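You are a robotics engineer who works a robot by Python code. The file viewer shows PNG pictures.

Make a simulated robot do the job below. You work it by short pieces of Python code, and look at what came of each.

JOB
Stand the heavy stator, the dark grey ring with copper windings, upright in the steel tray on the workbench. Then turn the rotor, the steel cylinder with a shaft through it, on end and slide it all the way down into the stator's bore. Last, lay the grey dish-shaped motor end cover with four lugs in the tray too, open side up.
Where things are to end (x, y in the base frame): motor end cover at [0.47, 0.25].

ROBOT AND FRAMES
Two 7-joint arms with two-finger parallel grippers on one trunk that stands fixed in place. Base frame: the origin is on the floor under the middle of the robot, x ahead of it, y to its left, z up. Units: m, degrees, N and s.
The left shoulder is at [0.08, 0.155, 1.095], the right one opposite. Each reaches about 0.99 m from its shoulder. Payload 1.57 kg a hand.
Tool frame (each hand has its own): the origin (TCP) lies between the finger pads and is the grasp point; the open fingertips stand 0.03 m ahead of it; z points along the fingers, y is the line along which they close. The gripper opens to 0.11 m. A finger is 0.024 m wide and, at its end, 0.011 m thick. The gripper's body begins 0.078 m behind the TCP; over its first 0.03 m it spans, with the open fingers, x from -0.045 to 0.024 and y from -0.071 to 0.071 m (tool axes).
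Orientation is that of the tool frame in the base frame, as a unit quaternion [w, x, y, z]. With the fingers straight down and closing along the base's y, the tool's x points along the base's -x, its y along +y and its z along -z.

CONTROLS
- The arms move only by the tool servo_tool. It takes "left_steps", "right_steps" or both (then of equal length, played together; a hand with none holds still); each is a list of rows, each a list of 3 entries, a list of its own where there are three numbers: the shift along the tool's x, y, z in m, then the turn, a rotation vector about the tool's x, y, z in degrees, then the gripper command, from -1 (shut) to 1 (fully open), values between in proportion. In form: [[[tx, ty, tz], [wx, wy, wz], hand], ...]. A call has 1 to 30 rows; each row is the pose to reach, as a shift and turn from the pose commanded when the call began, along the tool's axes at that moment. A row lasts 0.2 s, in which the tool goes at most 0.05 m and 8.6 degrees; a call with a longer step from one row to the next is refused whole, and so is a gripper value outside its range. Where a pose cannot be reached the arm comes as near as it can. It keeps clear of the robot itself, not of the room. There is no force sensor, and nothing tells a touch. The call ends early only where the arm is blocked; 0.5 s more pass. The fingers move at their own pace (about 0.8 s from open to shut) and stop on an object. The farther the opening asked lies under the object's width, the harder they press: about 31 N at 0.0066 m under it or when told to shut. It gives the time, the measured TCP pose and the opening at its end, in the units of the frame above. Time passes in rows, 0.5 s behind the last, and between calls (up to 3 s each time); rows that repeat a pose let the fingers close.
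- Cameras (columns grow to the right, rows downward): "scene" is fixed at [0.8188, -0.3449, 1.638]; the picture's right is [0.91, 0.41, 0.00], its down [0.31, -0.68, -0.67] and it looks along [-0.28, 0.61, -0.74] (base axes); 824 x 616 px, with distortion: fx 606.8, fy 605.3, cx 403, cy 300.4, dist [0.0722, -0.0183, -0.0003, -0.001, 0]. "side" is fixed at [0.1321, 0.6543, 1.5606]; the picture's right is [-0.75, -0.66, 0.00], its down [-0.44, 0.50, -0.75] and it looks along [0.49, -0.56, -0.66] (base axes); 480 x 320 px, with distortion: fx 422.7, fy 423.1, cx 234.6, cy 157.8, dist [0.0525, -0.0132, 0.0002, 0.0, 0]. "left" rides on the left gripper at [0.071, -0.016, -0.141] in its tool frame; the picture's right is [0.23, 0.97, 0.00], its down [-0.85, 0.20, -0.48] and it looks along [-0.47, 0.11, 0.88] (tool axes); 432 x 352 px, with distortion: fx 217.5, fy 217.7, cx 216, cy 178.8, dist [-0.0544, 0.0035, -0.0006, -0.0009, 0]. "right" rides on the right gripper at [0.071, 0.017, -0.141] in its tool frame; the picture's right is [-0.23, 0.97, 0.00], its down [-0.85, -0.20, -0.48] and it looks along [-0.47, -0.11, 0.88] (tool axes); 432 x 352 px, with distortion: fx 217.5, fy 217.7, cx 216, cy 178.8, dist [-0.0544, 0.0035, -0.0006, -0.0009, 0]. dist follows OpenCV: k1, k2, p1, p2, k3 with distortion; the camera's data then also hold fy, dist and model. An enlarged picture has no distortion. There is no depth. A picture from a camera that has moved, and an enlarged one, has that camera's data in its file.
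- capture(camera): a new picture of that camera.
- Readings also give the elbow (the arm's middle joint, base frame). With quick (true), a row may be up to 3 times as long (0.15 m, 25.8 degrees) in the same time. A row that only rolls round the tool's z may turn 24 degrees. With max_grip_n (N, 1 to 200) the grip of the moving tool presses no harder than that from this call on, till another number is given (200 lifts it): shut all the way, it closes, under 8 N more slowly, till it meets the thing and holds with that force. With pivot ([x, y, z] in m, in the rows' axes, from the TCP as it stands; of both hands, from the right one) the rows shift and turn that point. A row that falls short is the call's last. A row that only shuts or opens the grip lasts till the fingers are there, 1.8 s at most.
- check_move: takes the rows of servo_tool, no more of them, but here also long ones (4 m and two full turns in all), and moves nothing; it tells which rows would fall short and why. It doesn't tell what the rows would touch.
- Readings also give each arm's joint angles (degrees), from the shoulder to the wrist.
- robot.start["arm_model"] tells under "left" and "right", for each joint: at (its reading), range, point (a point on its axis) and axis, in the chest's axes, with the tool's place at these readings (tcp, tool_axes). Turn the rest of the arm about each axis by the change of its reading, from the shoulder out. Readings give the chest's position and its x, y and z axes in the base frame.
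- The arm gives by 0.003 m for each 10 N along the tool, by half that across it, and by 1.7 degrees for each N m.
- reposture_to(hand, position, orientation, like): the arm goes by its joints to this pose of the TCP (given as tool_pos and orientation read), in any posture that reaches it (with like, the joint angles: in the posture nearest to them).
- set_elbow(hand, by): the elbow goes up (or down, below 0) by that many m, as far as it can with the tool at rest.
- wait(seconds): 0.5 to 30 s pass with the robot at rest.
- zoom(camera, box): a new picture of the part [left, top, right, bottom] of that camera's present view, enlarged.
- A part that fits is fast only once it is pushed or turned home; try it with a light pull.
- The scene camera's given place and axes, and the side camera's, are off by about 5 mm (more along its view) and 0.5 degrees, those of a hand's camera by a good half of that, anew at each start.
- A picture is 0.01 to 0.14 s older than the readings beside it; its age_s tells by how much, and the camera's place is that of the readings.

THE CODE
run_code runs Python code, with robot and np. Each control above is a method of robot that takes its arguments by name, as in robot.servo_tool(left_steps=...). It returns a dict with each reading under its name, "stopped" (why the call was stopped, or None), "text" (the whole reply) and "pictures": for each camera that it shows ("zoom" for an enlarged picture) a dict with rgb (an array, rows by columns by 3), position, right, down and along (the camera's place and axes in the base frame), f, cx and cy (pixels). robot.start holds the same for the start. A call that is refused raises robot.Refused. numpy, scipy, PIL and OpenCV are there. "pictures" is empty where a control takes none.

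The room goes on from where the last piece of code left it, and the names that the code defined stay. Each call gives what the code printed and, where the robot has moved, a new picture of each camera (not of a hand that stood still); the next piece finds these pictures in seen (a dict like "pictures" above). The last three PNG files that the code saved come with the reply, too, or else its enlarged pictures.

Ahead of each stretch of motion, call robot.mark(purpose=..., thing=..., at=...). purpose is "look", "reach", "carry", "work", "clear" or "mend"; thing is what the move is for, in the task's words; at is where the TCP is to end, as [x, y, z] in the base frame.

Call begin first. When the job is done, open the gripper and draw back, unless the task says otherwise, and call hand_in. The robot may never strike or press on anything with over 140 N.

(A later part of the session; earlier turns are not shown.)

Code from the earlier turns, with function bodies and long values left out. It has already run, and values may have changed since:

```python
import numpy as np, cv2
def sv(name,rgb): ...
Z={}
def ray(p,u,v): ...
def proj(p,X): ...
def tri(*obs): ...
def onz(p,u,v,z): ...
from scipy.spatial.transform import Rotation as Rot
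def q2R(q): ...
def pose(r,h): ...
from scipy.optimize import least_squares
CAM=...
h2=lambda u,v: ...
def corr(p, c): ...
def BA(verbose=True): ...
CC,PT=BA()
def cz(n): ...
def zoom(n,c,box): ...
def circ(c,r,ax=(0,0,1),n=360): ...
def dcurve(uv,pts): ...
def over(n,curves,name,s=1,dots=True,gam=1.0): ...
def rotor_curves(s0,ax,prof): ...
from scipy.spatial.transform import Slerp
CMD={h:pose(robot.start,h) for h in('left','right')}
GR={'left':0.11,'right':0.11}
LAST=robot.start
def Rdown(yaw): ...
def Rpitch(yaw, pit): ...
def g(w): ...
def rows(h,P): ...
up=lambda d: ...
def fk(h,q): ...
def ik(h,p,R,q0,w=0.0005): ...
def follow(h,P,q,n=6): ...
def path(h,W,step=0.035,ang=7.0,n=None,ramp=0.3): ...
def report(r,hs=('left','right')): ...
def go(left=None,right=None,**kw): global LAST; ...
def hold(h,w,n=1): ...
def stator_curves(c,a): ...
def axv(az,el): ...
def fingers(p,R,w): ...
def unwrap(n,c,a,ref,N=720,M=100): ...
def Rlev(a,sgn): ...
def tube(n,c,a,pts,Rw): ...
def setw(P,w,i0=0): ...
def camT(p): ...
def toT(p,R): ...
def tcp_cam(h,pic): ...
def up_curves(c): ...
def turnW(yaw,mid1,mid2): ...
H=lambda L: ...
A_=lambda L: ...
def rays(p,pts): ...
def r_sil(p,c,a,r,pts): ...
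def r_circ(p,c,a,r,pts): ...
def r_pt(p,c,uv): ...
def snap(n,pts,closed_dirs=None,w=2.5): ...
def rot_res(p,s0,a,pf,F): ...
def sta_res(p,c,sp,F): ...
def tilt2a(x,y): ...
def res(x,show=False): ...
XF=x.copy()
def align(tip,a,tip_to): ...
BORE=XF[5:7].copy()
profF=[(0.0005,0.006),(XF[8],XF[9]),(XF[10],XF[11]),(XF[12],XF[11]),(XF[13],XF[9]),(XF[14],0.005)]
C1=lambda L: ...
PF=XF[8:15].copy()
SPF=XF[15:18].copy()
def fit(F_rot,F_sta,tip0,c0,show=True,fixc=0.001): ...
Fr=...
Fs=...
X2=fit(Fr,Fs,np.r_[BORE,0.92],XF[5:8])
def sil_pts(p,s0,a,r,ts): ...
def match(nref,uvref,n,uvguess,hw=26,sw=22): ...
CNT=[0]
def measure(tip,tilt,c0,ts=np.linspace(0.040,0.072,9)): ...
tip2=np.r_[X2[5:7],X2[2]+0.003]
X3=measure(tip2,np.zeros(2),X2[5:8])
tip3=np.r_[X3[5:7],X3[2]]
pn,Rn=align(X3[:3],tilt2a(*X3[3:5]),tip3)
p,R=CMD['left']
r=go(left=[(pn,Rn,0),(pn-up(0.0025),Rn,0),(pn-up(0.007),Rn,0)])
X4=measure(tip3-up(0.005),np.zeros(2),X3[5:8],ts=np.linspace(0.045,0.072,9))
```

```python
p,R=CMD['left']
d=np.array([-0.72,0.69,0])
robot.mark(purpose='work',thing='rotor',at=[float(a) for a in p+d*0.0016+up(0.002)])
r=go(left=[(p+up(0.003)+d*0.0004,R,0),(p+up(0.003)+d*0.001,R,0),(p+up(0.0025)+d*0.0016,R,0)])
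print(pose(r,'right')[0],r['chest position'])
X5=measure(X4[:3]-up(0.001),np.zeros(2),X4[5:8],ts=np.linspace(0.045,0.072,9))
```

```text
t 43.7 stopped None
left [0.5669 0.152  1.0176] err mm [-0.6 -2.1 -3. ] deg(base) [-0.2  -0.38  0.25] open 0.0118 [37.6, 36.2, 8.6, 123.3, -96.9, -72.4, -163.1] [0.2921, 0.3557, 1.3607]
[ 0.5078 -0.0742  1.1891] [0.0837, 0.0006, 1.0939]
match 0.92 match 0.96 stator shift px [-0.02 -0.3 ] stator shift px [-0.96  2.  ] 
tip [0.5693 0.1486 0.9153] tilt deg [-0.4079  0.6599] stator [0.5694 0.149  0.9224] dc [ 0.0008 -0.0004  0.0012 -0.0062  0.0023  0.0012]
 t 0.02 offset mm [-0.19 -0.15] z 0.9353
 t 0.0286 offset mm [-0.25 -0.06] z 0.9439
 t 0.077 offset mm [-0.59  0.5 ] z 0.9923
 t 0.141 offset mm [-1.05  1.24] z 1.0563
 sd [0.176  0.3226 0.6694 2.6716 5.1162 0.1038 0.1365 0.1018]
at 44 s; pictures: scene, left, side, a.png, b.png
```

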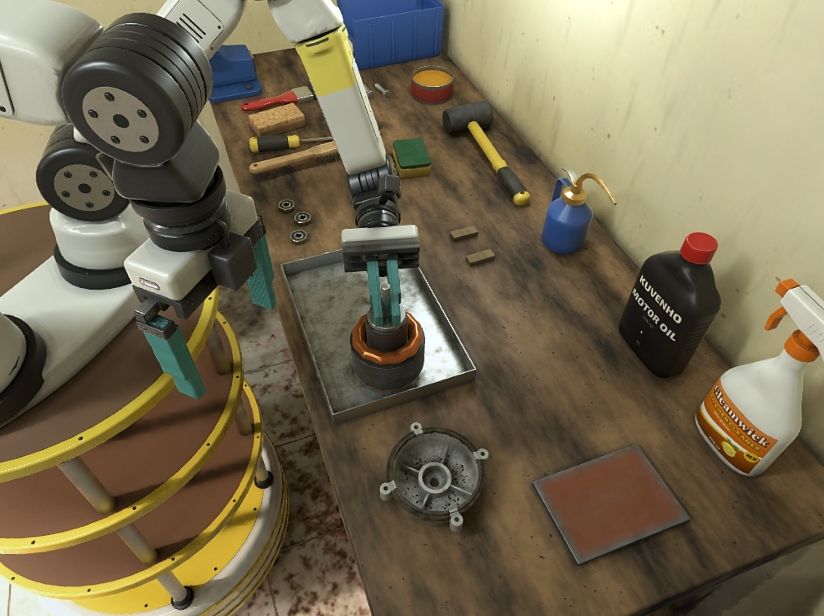

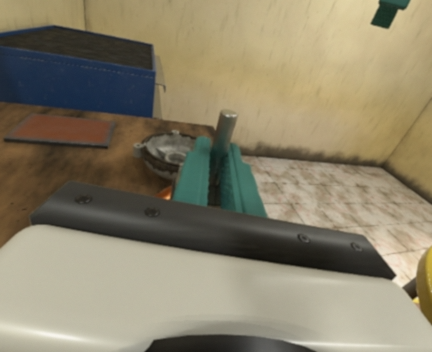

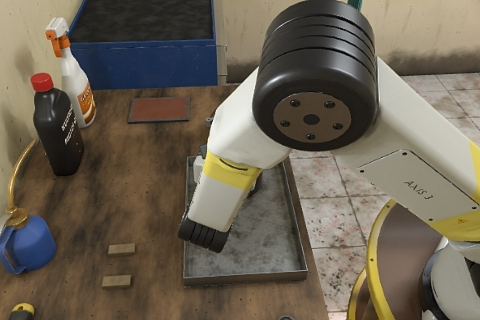

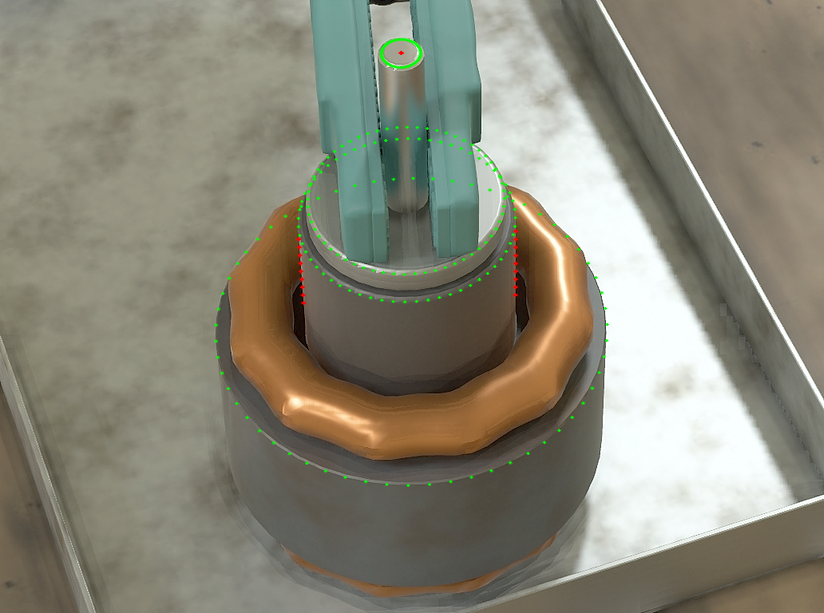

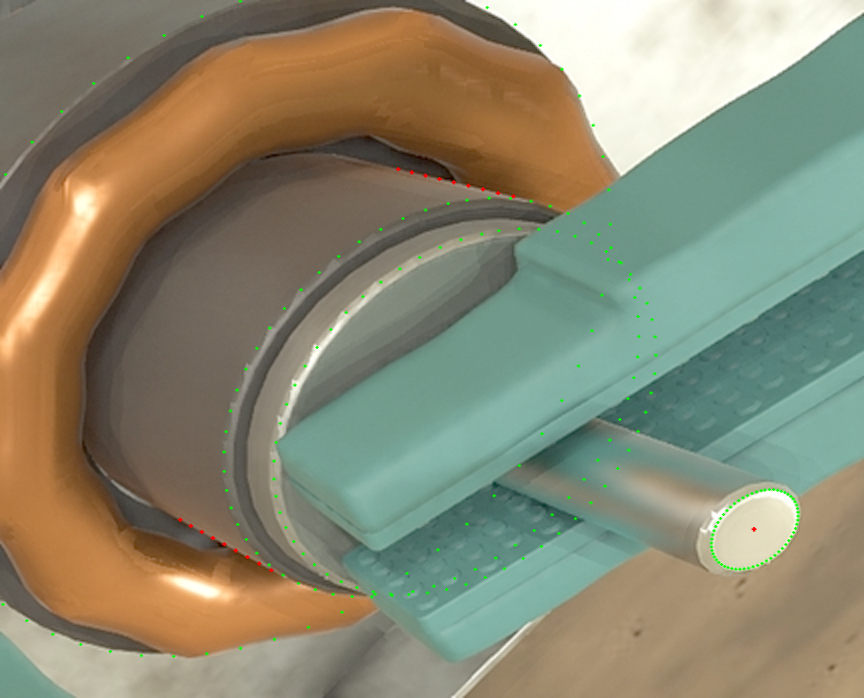

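```python
a=tilt2a(*X5[3:5]); e=X5[:3]+a*0.03
pn,Rn=align(e,a,np.r_[X5[5:7],e[2]]); p,R=CMD['left']; print('move mm',(pn-p)*1000)
P=[(pn-up(0.002),Rn,0)]+[(pn-up(z),Rn,0) for z in(0.005,0.009,0.013,0.016)]
robot.mark(purpose='work',thing='rotor',at=[float(a) for a in pn-up(0.034)])
r=go(left=P)
X6=measure(X5[:3]-up(0.015),np.zeros(2),X5[5:8],ts=np.linspace(0.058,0.073,7))
```

```text
move mm [ 0.7937 -0.8285  0.0633]
t 45.0 stopped None
left [0.5672 0.1529 1.0026] err mm [-1.1 -0.4 -2. ] deg(base) [-0.4  -0.3   0.12] open 0.0117 [37.4, 38.1, 8.3, 122.9, -97.0, -71.8, -164.3] [0.2999, 0.361, 1.3515]
match 0.94 match 0.9 stator shift px [-0.42 -0.63] stator shift px [-0.92  2.2 ] 
tip [0.569  0.149  0.9006] tilt deg [0.0884 0.1119] stator [0.5692 0.1491 0.9224] dc [ 0.0006 -0.0004  0.0009 -0.0063  0.0025  0.0011]
 t 0.02 offset mm [-0.18 -0.07] z 0.9206
 t 0.0286 offset mm [-0.17 -0.05] z 0.9292
 t 0.077 offset mm [-0.1   0.04] z 0.9776
 t 0.141 offset mm [0.   0.17] z 1.0416
 sd [0.2138 0.3859 0.6442 2.8229 5.3356 0.1027 0.1357 0.1011]
at 45 s; pictures: scene, left, side, a.png, b.png
```

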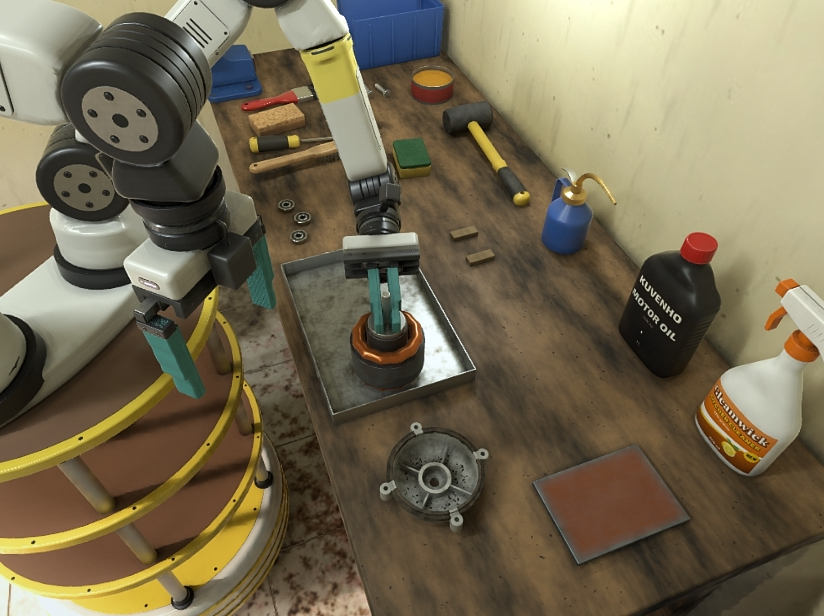

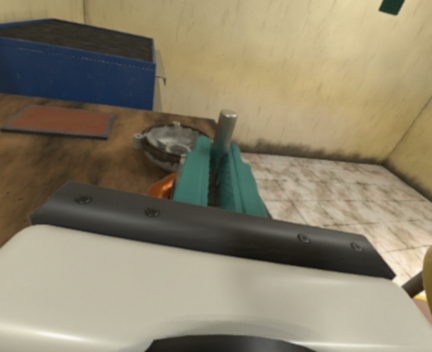

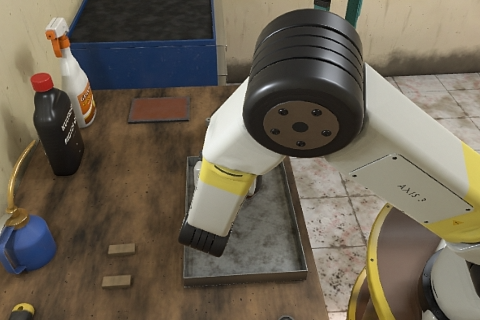

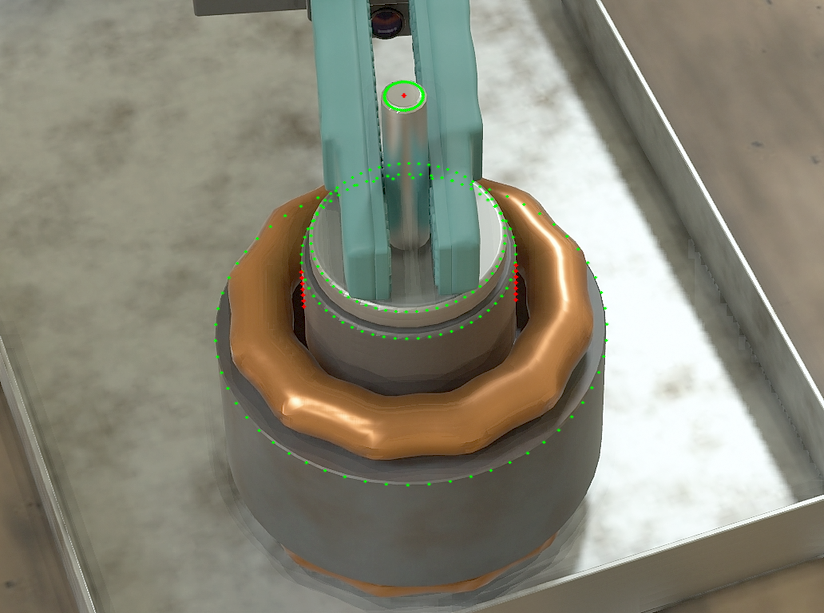

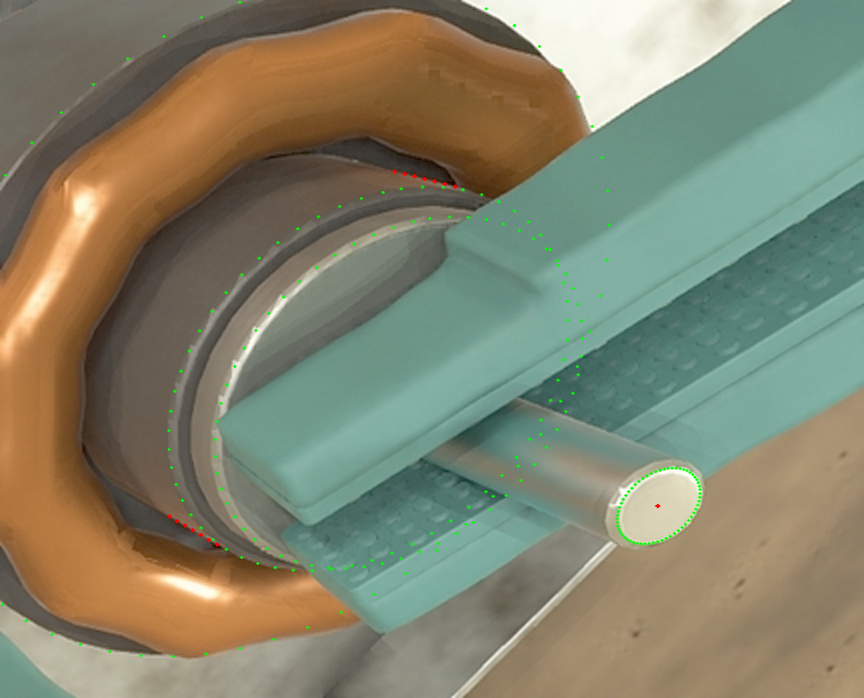

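```python
p,R=CMD['left']
P=[(p-up(z),R,0) for z in(0.003,0.008,0.013,0.017,0.020,0.0215)]
robot.mark(purpose='work',thing='rotor',at=[float(a) for a in P[-1][0]])
r=go(left=P)
def shaft_top(guess):
    CNT[0]+=1; n1,n3='b%d_1'%CNT[0],'b%d_3'%CNT[0]
    zoom(n1,'scene',[335,276,440,394]); zoom(n3,'right',[325,88,400,150]); o=[]
    for n,nref,uv,hw in((n1,'l1',(412,29),22),(n3,'l3',H((771,563)),22)):
        q,sc_=match(nref,uv,n,proj(cz(n),guess)[0],hw); o.append((cz(n),*q)); print(np.round(q,1),round(sc_,2))
    print('shaft top',tri(*o))
    c=np.array([0.5692,0.1491,0.9224]); cv=rotor_curves(np.r_[c[:2],0.881],np.array([0,0,1.]),profF)[3:]+up_curves(c)[:1]
    over(n1,cv,'a.png',gam=.65); over(n3,cv,'b.png',2,gam=.65)
    # height along the stator's axis, from the scene camera alone
    zz=np.linspace(1.0,1.05,501); uv=proj(cz(n1),np.c_[np.full(501,c[0]),np.full(501,c[1]),zz]); print('top z on axis',zz[np.argmin(np.linalg.norm(uv-o[0][1:],axis=1))])
shaft_top(np.r_[BORE,1.022])
```

```text
t 46.4 stopped None
left [0.5662 0.1534 0.9832] err mm [-2.1  0.1  0.1] deg(base) [-0.23 -0.21  0.33] open 0.0117 [37.4, 40.8, 8.0, 122.2, -96.8, -71.3, -166.3] [0.3107, 0.3641, 1.3381]
[406.1 146.2] 0.84
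[275.2 236.4] 0.75
shaft top (array([0.5688, 0.15  , 1.0202]), [0.0007, 0.0007])
top z on axis 1.0222
at 46 s; pictures: scene, left, side, a.png, b.png
```

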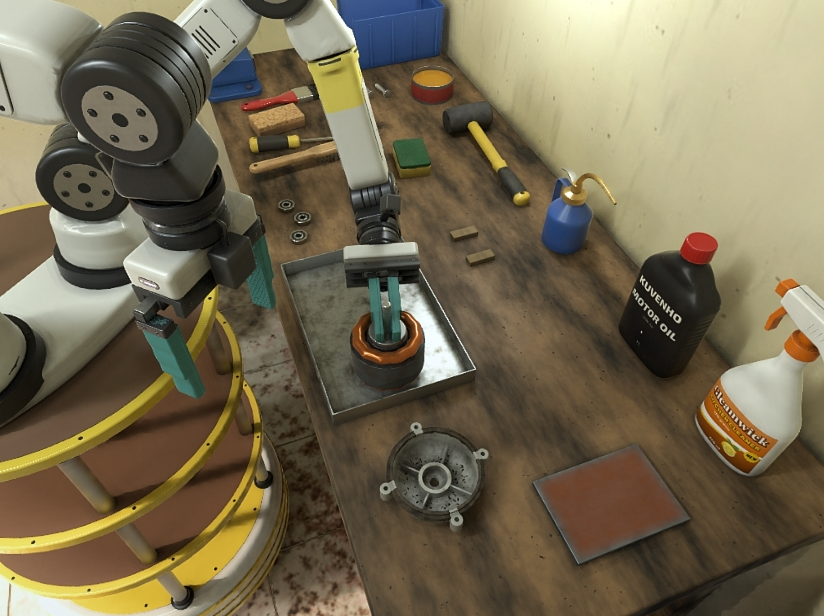

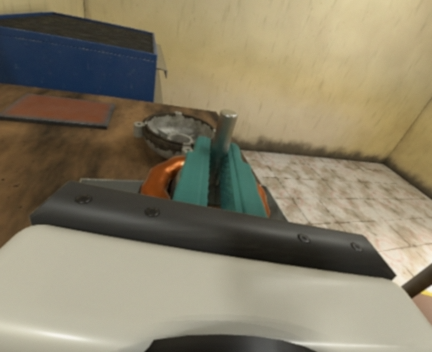

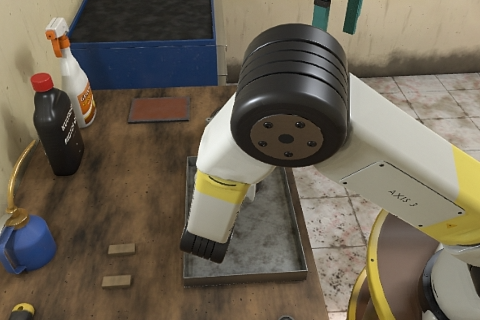

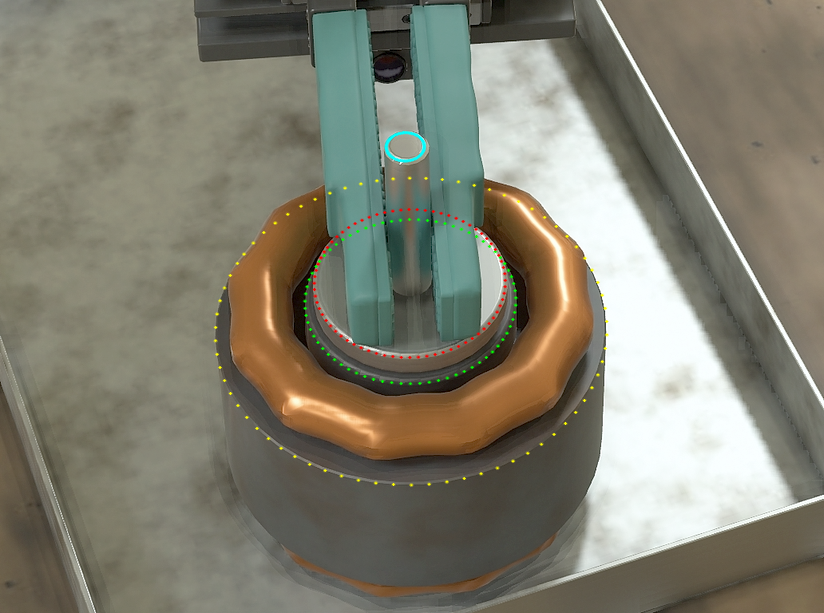

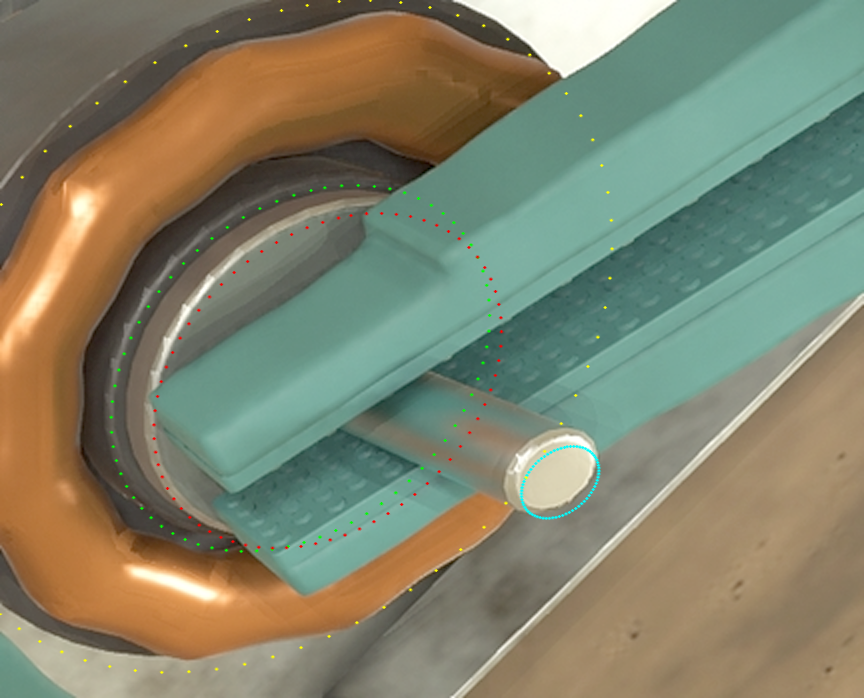

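```python
p,R=CMD['left']
park=np.array([0.585,0.44,1.13]); Rpark=Rpitch(-35,65)
P0=[(p,R,0.032),(p,R,0.032)]
GR['left']=0.032
P=path('left',[(p-R[:,2]*0.03+up(0.015),R,0.032),(p-R[:,2]*0.085+up(0.06),R,0.032),(park,Rpark,0.032)],step=0.03,ang=6)
print(len(P),robot.check_move(left_steps=rows('left',P0+P))['text'])
follow('left',P[3::4]+[P[-1]],np.array(LAST['left_joint angles']))
robot.mark(purpose='clear',thing='rotor',at=[float(a) for a in park])
r=go(left=P0+P)
zoom('c1','scene',[370,410,500,540]); zoom('c2','side',[197,95,272,150]); zoom('c3','right',[232,152,308,222])
over('c1',[],'a.png',gam=.8); over('c2',[],'b.png',2,gam=.8); over('c3',[],'c.png',2,gam=.8)
```

```text
14 every row is in reach
[0.532 0.209 1.037] [  42.   32.    5.  122. -105.  -78. -158.] elb [0.26 0.36 1.38] wr [0.41 0.42 1.07] 0.0
[0.531 0.299 1.094] [  47.   26.    1.  114. -110.  -83. -145.] elb [0.22 0.36 1.4 ] wr [0.4  0.5  1.14] 0.0
[0.568 0.41  1.127] [  47.   22.   -5.  102. -110.  -74. -128.] elb [0.2  0.34 1.42] wr [0.4  0.56 1.22] 0.0
[0.585 0.44  1.13 ] [  45.   23.   -6.   99. -111.  -70. -123.] elb [0.21 0.34 1.42] wr [0.4  0.57 1.23] 0.0
t 50.5 stopped None
left [0.5809 0.4395 1.1291] err mm [-4.1 -0.5 -0.9] deg(base) [ 0.08 -0.14  0.59] open 0.0316 [45.9, 21.6, -5.6, 100.2, -110.6, -69.4, -124.4] [0.201, 0.3423, 1.4214]
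at 51 s; pictures: scene, left, side, a.png, b.png, c.png
```

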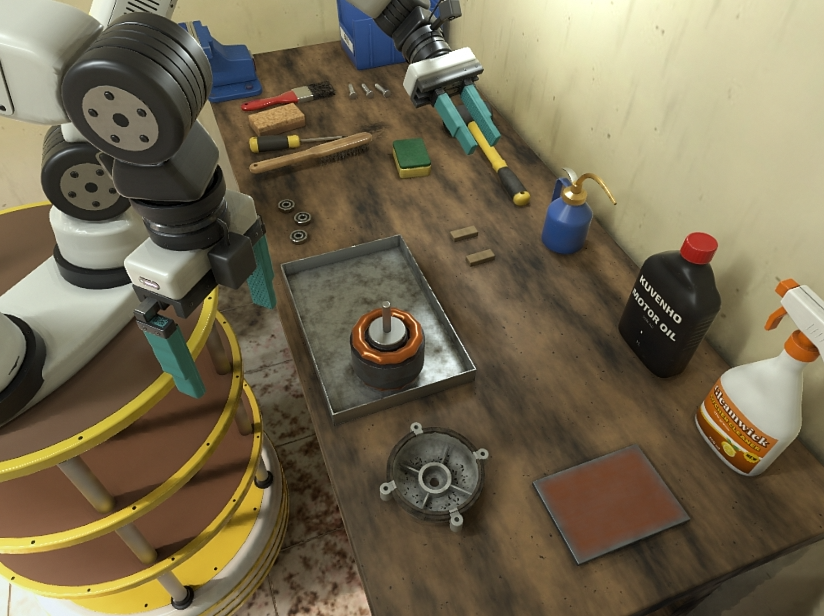

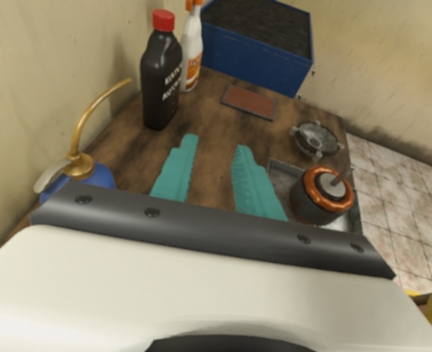

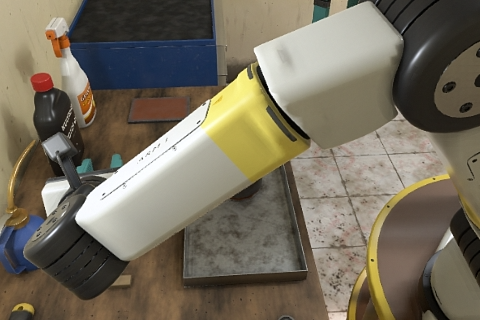

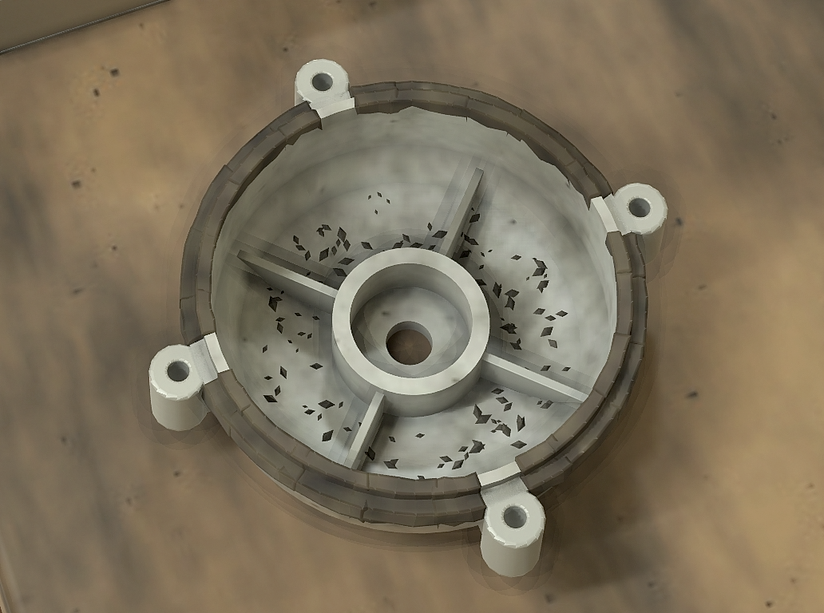

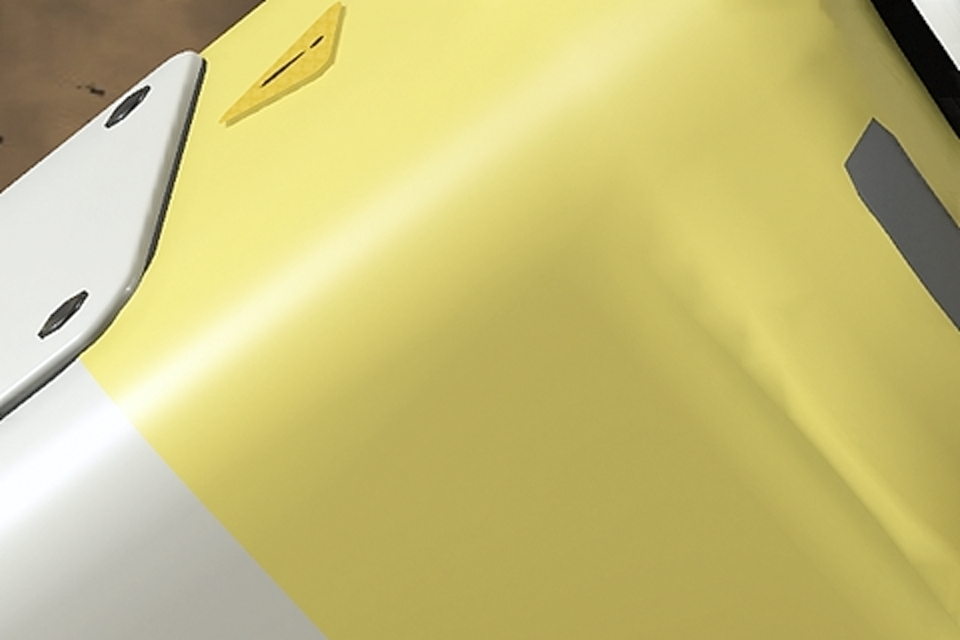

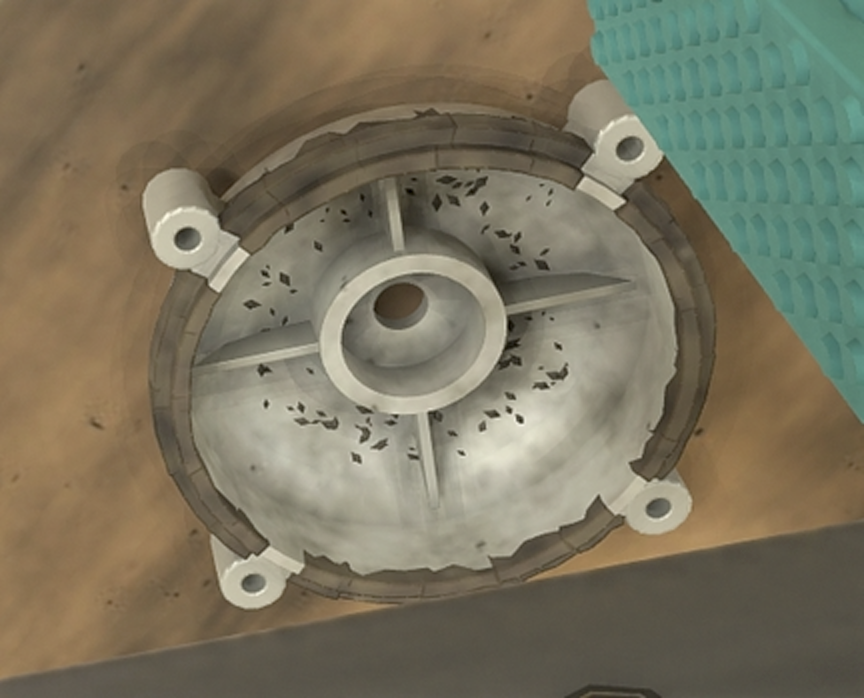

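```python
CO=np.mean([PT[k] for k in('l0','l1','l2','l3')],0); print(CO,PT['hub'])
def samp(n,X):
    uv=proj(cz(n),X.reshape(-1,3)).reshape(*X.shape[:-1],2).astype(np.float32)
    im=Z[n]['rgb'].astype(np.float32).mean(2); 
    im=np.log(cv2.GaussianBlur(im,(0,0),1.6 if n=='cov' else 0.8)+5)-np.log(cv2.GaussianBlur(im,(0,0),10 if n=='cov' else 5)+5)
    return cv2.remap(im,uv[...,0],uv[...,1],cv2.INTER_LINEAR)
th=np.radians(np.r_[np.arange(12,80,.3),np.arange(100,170,.3),np.arange(190,260,.3),np.arange(280,350,.3)])
for r0 in np.arange(0.025,0.046,0.003):
    rr=r0+np.linspace(-.0015,.0015,7); best=[]
    for z in np.arange(0.879,0.905,0.0005):
        X=np.stack([CO[0]+rr[:,None]*np.cos(th),CO[1]+rr[:,None]*np.sin(th),np.full((7,len(th)),z)],-1)
        a,b=samp('cov',X),samp('cov3',X); best.append((np.corrcoef(a.ravel(),b.ravel())[0,1],z))
    print(round(r0,3),np.round(max(best),4))
for nm,a,b in[('rib +y',(479,171),h2(622,281)),('rib -x',(238,255),None)]:
    if b: X=tri((cz('cov'),*a),(cz('cov3'),*b)); print(nm,X,np.linalg.norm(X[0][:2]-CO[:2]))
c=lambda z,r:circ([CO[0],CO[1],z],r)
cv=[c(0.8985,0.0215),c(0.8845,0.0215),c(0.9215,0.0545),c(0.9215,0.058),c(0.9175,0.0615),c(0.9095,0.0615)]
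over('cov',cv,'a.png'); over('cov2',cv+[c(0.90,0.056),c(0.89,0.049),c(0.882,0.038)],'b.png',2);over('cov3',cv,'c.png',2)
```

```text
[0.7065 0.0004 0.9178] [0.7064 0.0006 0.8985]
0.025 [0.3571 0.8965]
0.028 [0.3807 0.8925]
0.031 [0.52   0.8855]
0.034 [0.772 0.886]
0.037 [0.7768 0.8865]
0.04 [0.509  0.8875]
0.043 [0.4557 0.888 ]
rib +y (array([0.7068, 0.0524, 0.895 ]), [0.0004, 0.0004]) 0.0519764475768779
at 51 s; pictures: a.png, b.png, c.png
```

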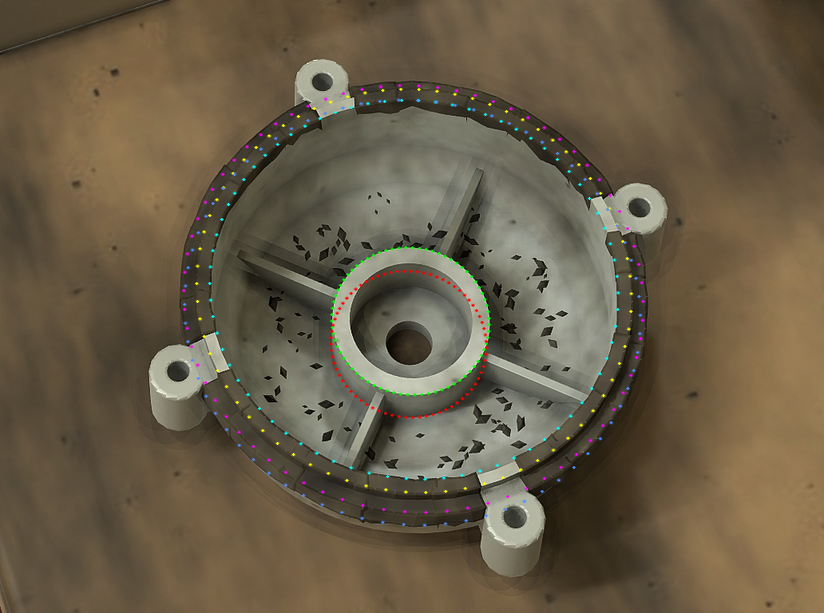

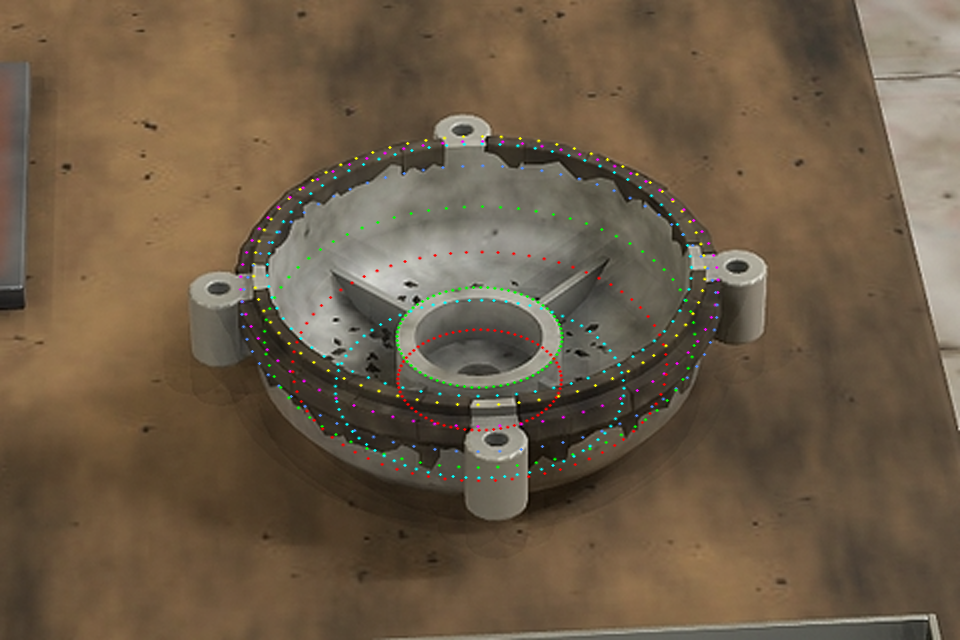

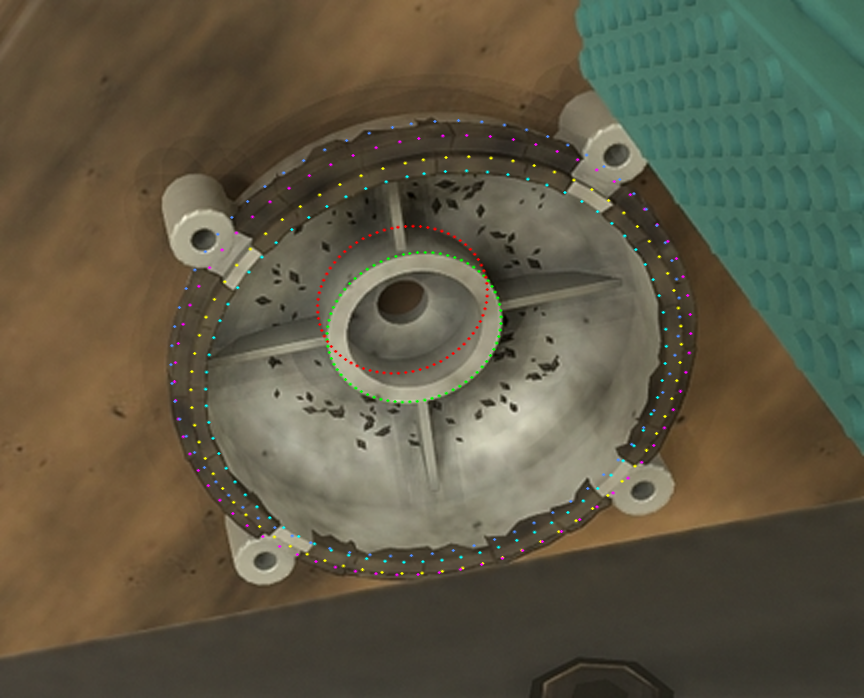

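```python
CMD['right']=(np.array([0.5075,-0.0738,1.1895]),Rdown(180))
gc=np.array([CO[0],CO[1]-0.0574,0.9345]); Rc_=Rdown(180)
hv=gc+up(0.04)
P=path('right',[(gc+np.array([-0.06,-0.005,0.19]),Rc_,0.036),(gc+up(0.09),Rc_,0.036),(hv,Rc_,0.036)],step=0.028)
P=setw(P,0.036,0)
print(len(P),robot.check_move(right_steps=rows('right',P))['text'])
robot.mark(purpose='reach',thing='motor end cover',at=[float(a) for a in gc])
r=go(right=P)
zoom('d1','scene',[360,400,510,560]); zoom('d3','right',[150,80,350,230])
p,R=pose(r,'right')
cv=[c(0.9215,0.0545),c(0.9175,0.0615)]+fingers(p,R,0.0376)
over('d1',cv,'a.png'); over('d3',cv,'b.png',2)
```

```text
14 every row is in reach
t 54.3 stopped None
right [ 0.7075 -0.058   0.9762] err mm [ 1.  -1.   1.7] deg(base) [-0.11  0.23  0.11] open 0.0361 [-11.4, 46.4, -1.6, 72.2, -8.9, 63.3, 14.3] [0.386, -0.1352, 1.3433]
at 54 s; pictures: scene, right, side, a.png, b.png
```

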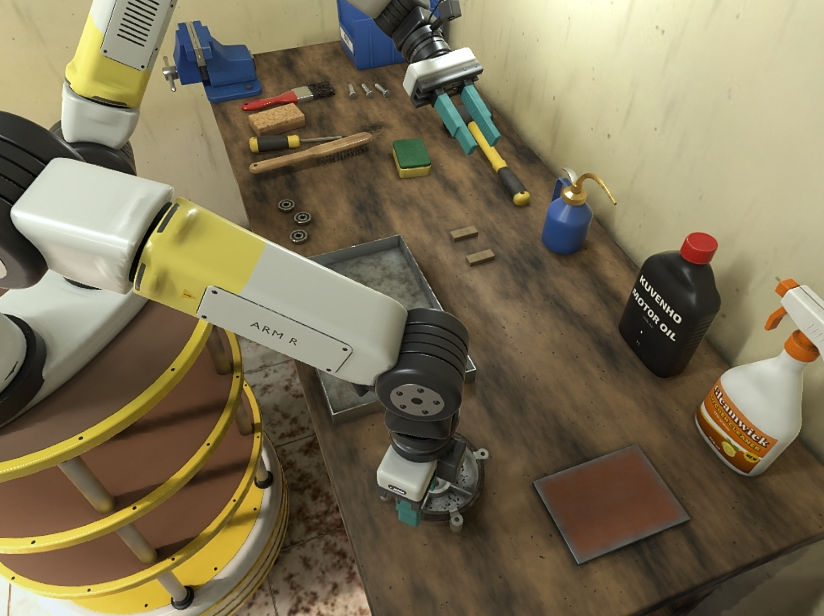

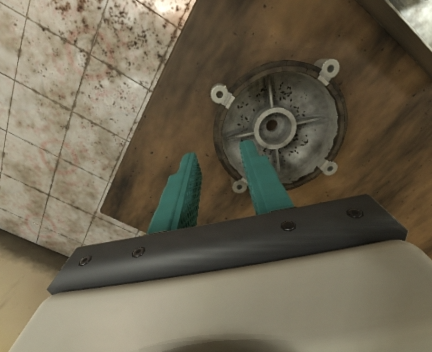

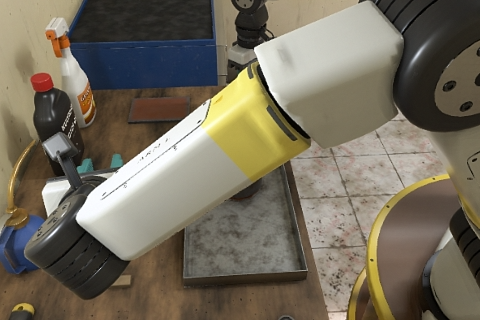

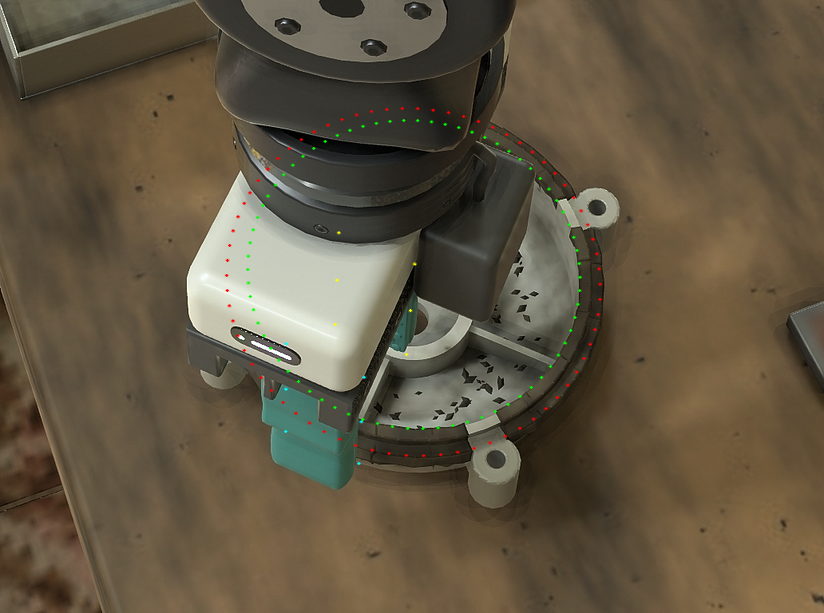

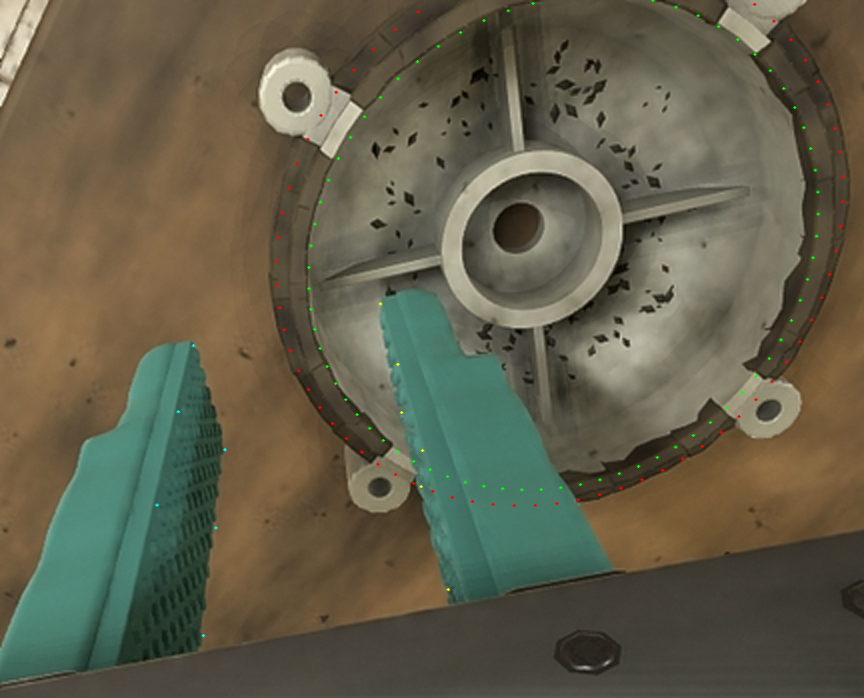

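```python
tgt=gc+np.array([-0.0005,0.0005,-0.001])
P=path('right',[(tgt,Rc_,0.036)],step=0.011,ramp=0.4)
P+=[(tgt,Rc_,0.036),(tgt,Rc_,0),(tgt,Rc_,0)]
robot.mark(purpose='reach',thing='motor end cover',at=[float(a) for a in tgt])
r=go(right=P)
zoom('d4','right',[170,70,390,245]); over('d4',[c(0.9215,0.0545),c(0.9175,0.0615),c(0.8985,0.0215)],'b.png',2)
```

```text
t 56.7 stopped None
right [ 0.7057 -0.0554  0.9345] err mm [-0.3  1.1  1. ] deg(base) [ 0.46 -0.   -0.11] open 0.0065 [-10.7, 48.6, -1.6, 75.1, -8.6, 58.0, 14.4] [0.3957, -0.1362, 1.332]
at 57 s; pictures: scene, right, side, b.png
```

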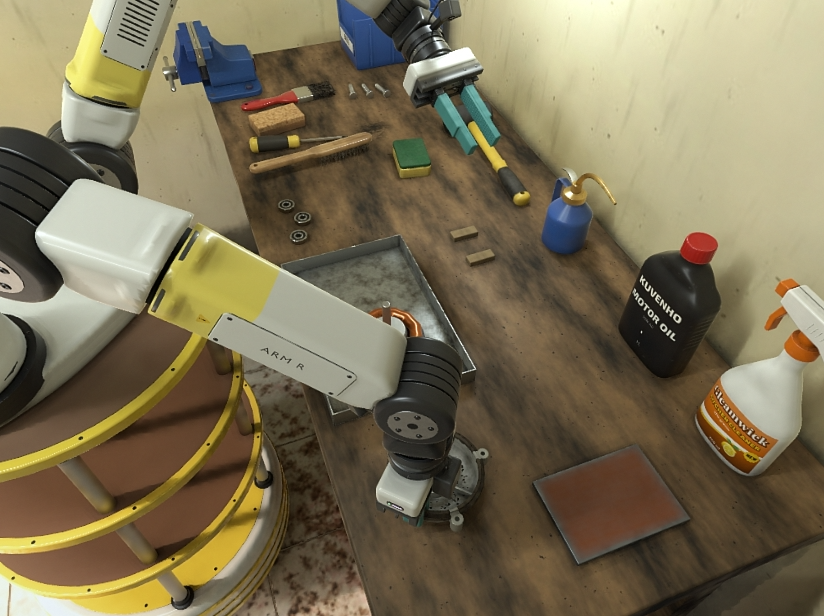

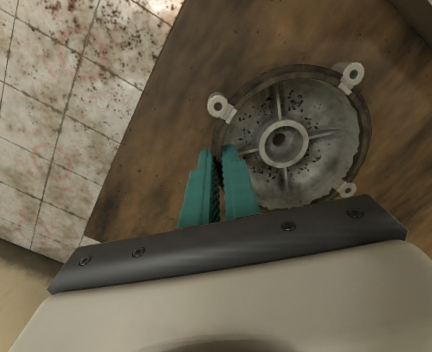

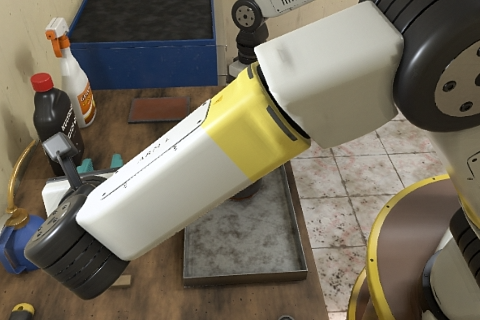

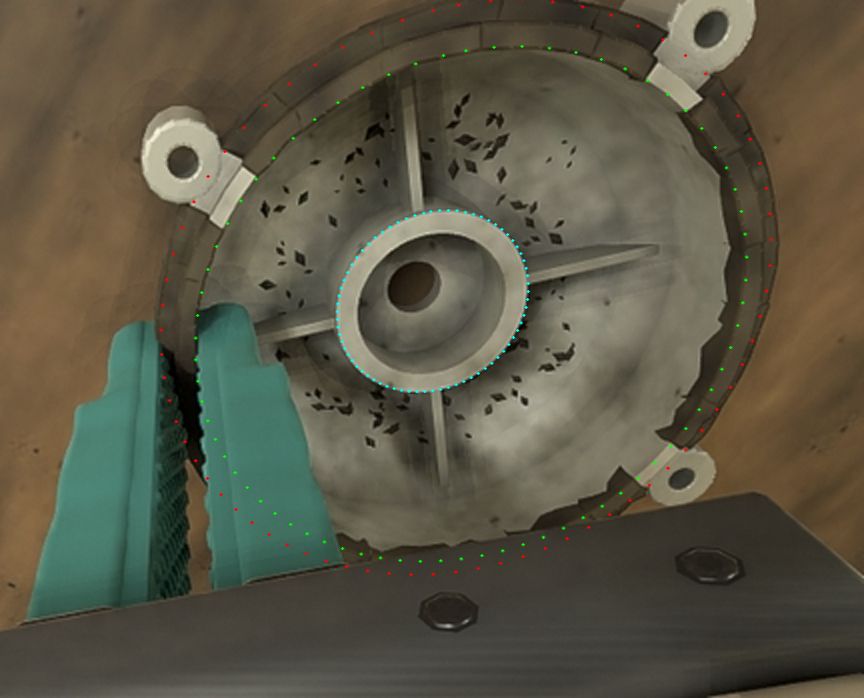

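```python
p,R=CMD['right']
w1=np.array([0.712,-0.035,0.995])
P=path('right',[(p+up(0.035),R,0),(w1,R,0)],step=0.014,ramp=0.4)
robot.mark(purpose='carry',thing='motor end cover',at=[0.47,0.194,0.937])
r=go(right=P)
def fit_cover(n,obs,guess):
    p_=cz(n); L=np.array([PT[k]-CO for k in('l0','l1','l2','l3','hub')])
    def f(x): 
        X=x[:3]+Rot.from_rotvec(x[3:]).apply(L); return np.concatenate([proj(p_,X[i])[0]-uv for i,uv in obs.items()])
    s=least_squares(f,np.r_[guess,0,0,0],x_scale=[.001]*3+[.01]*3); print('cover rim centre',s.x[:3],'rot deg',np.degrees(s.x[3:]),np.round(s.fun,1)); return s.x
zoom('d5','right',[170,50,400,245]); dz=pose(r,'right')[0]-np.array([0.7057,-0.0554,0.9345])
over('d5',[c(0.9215,0.0545)+dz,c(0.9175,0.0615)+dz,c(0.8985,0.0215)+dz],'b.png',2)
```

```text
t 58.4 stopped None
right [ 0.7098 -0.0364  0.9967] err mm [-2.2 -1.4  1.7] deg(base) [-0.46  0.23  0.11] open 0.0061 [-13.7, 46.6, -1.7, 69.0, -8.8, 66.6, 16.1] [0.3831, -0.1234, 1.347]
at 58 s; pictures: scene, right, side, b.png
```

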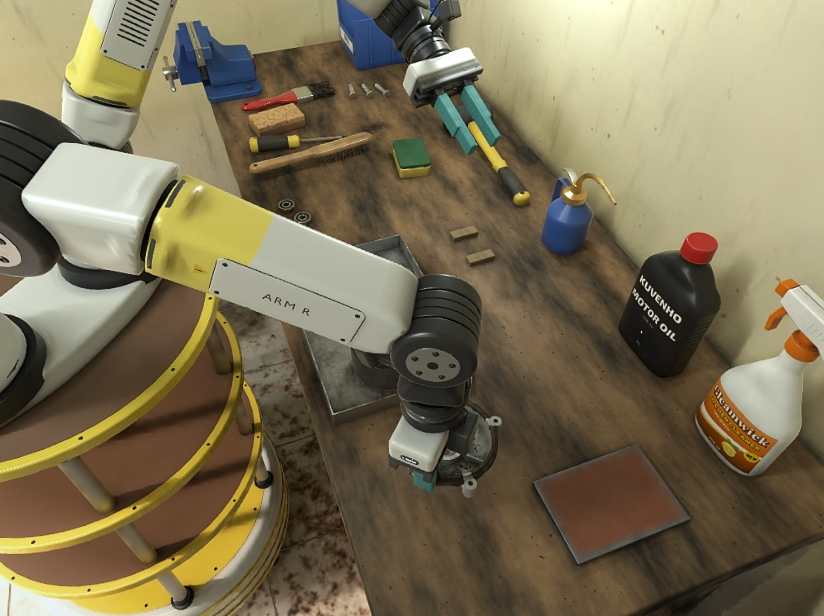

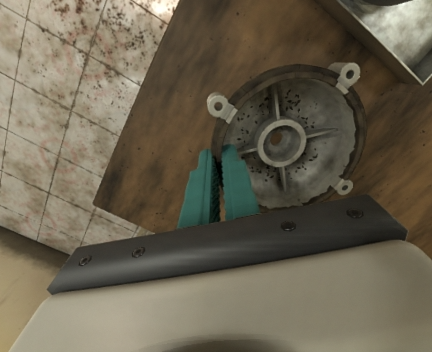

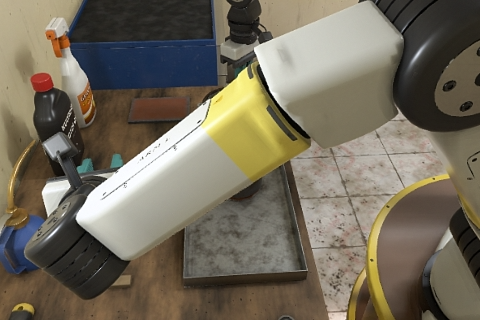

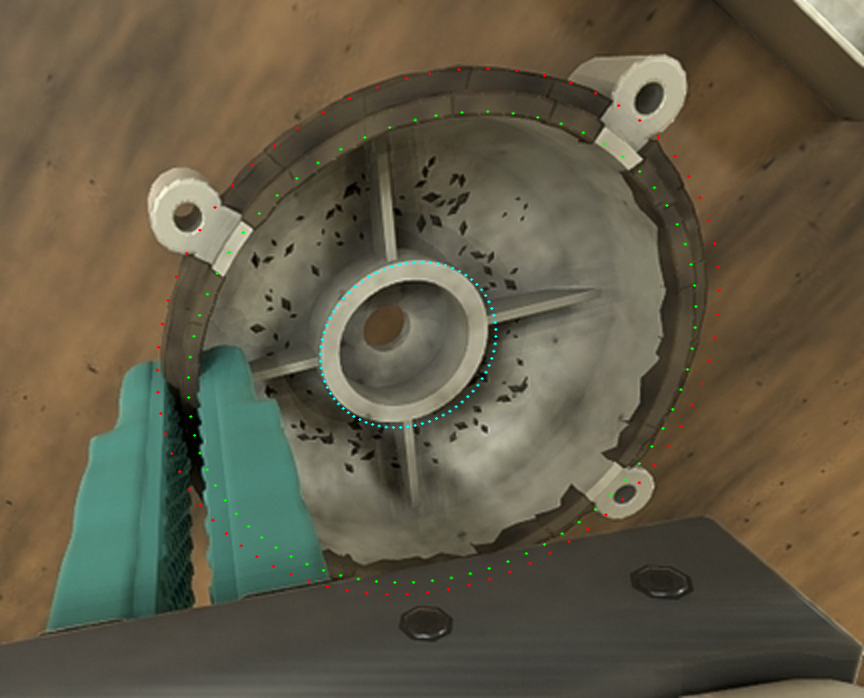

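```python
xc=fit_cover('d5',{3:H((188,216)),0:H((649,98)),1:H((624,494)),4:H((404,341))},CO+dz)
pc,Rcam=tcp_cam('right',Z['d5']); print(pc)
Rcov=Rot.from_rotvec(xc[3:]).as_matrix(); off=xc[:3]-pc
nrm=Rcov[:,2]; v=np.cross(nrm,[0,0,1.]); Rfix=Rot.from_rotvec(v).as_matrix(); print('tilt',np.degrees(np.linalg.norm(v)),'offset after levelling',Rfix@off)
p,R=CMD['right']; Rpl=Rfix@R; offp=Rfix@off
GOAL=np.array([0.47,0.25,0.9178+0.0023])
place=GOAL-offp; print('place',place)
W=[(np.array([0.722,0.15,0.985])-offp,Rpl,0),(np.array([0.675,0.275,0.985])-offp,Rpl,0),(np.array([0.56,0.315,0.985])-offp,Rpl,0),(place+up(0.045),Rpl,0)]
P=path('right',W,step=0.024); print(len(P),robot.check_move(right_steps=rows('right',P+[(place,Rpl,0)]))['text'])
B2=np.array([0.5692,0.1491])
for a,b,w in P[::2]:
    cc=a+offp; lugs=[cc[:2]+0.0474*np.array([i,j]) for i in(1,-1) for j in(1,-1)]
    fing=[a[:2]+[i*.012,j*.024] for i in(1,-1) for j in(1,-1)]
    print(np.round(a,3),'gap cover',round(min(np.linalg.norm(cc[:2]-B2)-.0615,min(np.linalg.norm(l-B2) for l in lugs)-.008)-.055,3),'gap fingers',round(min(np.linalg.norm(f-B2) for f in fing)-.055,3),'bottom',round(cc[2]-.039,3))
```

```text
cover rim centre [0.7119 0.0214 0.9724] rot deg [-2.2669  0.7092  0.3467] [-0.3 -0.2  0.   0.2 -0.  -0.3  0.3  0.4]
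[ 0.7094 -0.0351  0.996 ]
tilt 2.3745903869443636 offset after levelling [ 0.0028  0.0573 -0.0213]
place [0.4672 0.1927 0.9414]
26 every row is in reach
[ 0.713 -0.03   0.996] gap cover 0.061 gap fingers 0.148 bottom 0.935
[ 0.716 -0.007  0.999] gap cover 0.051 gap fingers 0.134 bottom 0.938
[0.718 0.031 1.003] gap cover 0.042 gap fingers 0.112 bottom 0.943
[0.719 0.076 1.006] gap cover 0.037 gap fingers 0.092 bottom 0.946
[0.716 0.122 1.006] gap cover 0.036 gap fingers 0.08 bottom 0.946
[0.701 0.171 1.006] gap cover 0.03 gap fingers 0.065 bottom 0.946
[0.679 0.21  1.006] gap cover 0.033 gap fingers 0.05 bottom 0.946
[0.649 0.233 1.006] gap cover 0.037 gap fingers 0.035 bottom 0.946
[0.601 0.251 1.006] gap cover 0.046 gap fingers 0.025 bottom 0.946
[0.555 0.258 1.006] gap cover 0.05 gap fingers 0.03 bottom 0.946
[0.517 0.244 1.002] gap cover 0.042 gap fingers 0.027 bottom 0.941
[0.488 0.218 0.993] gap cover 0.022 gap fingers 0.028 bottom 0.933
[0.471 0.198 0.988] gap cover 0.013 gap fingers 0.035 bottom 0.927
at 58 s; pictures: scene, side
```

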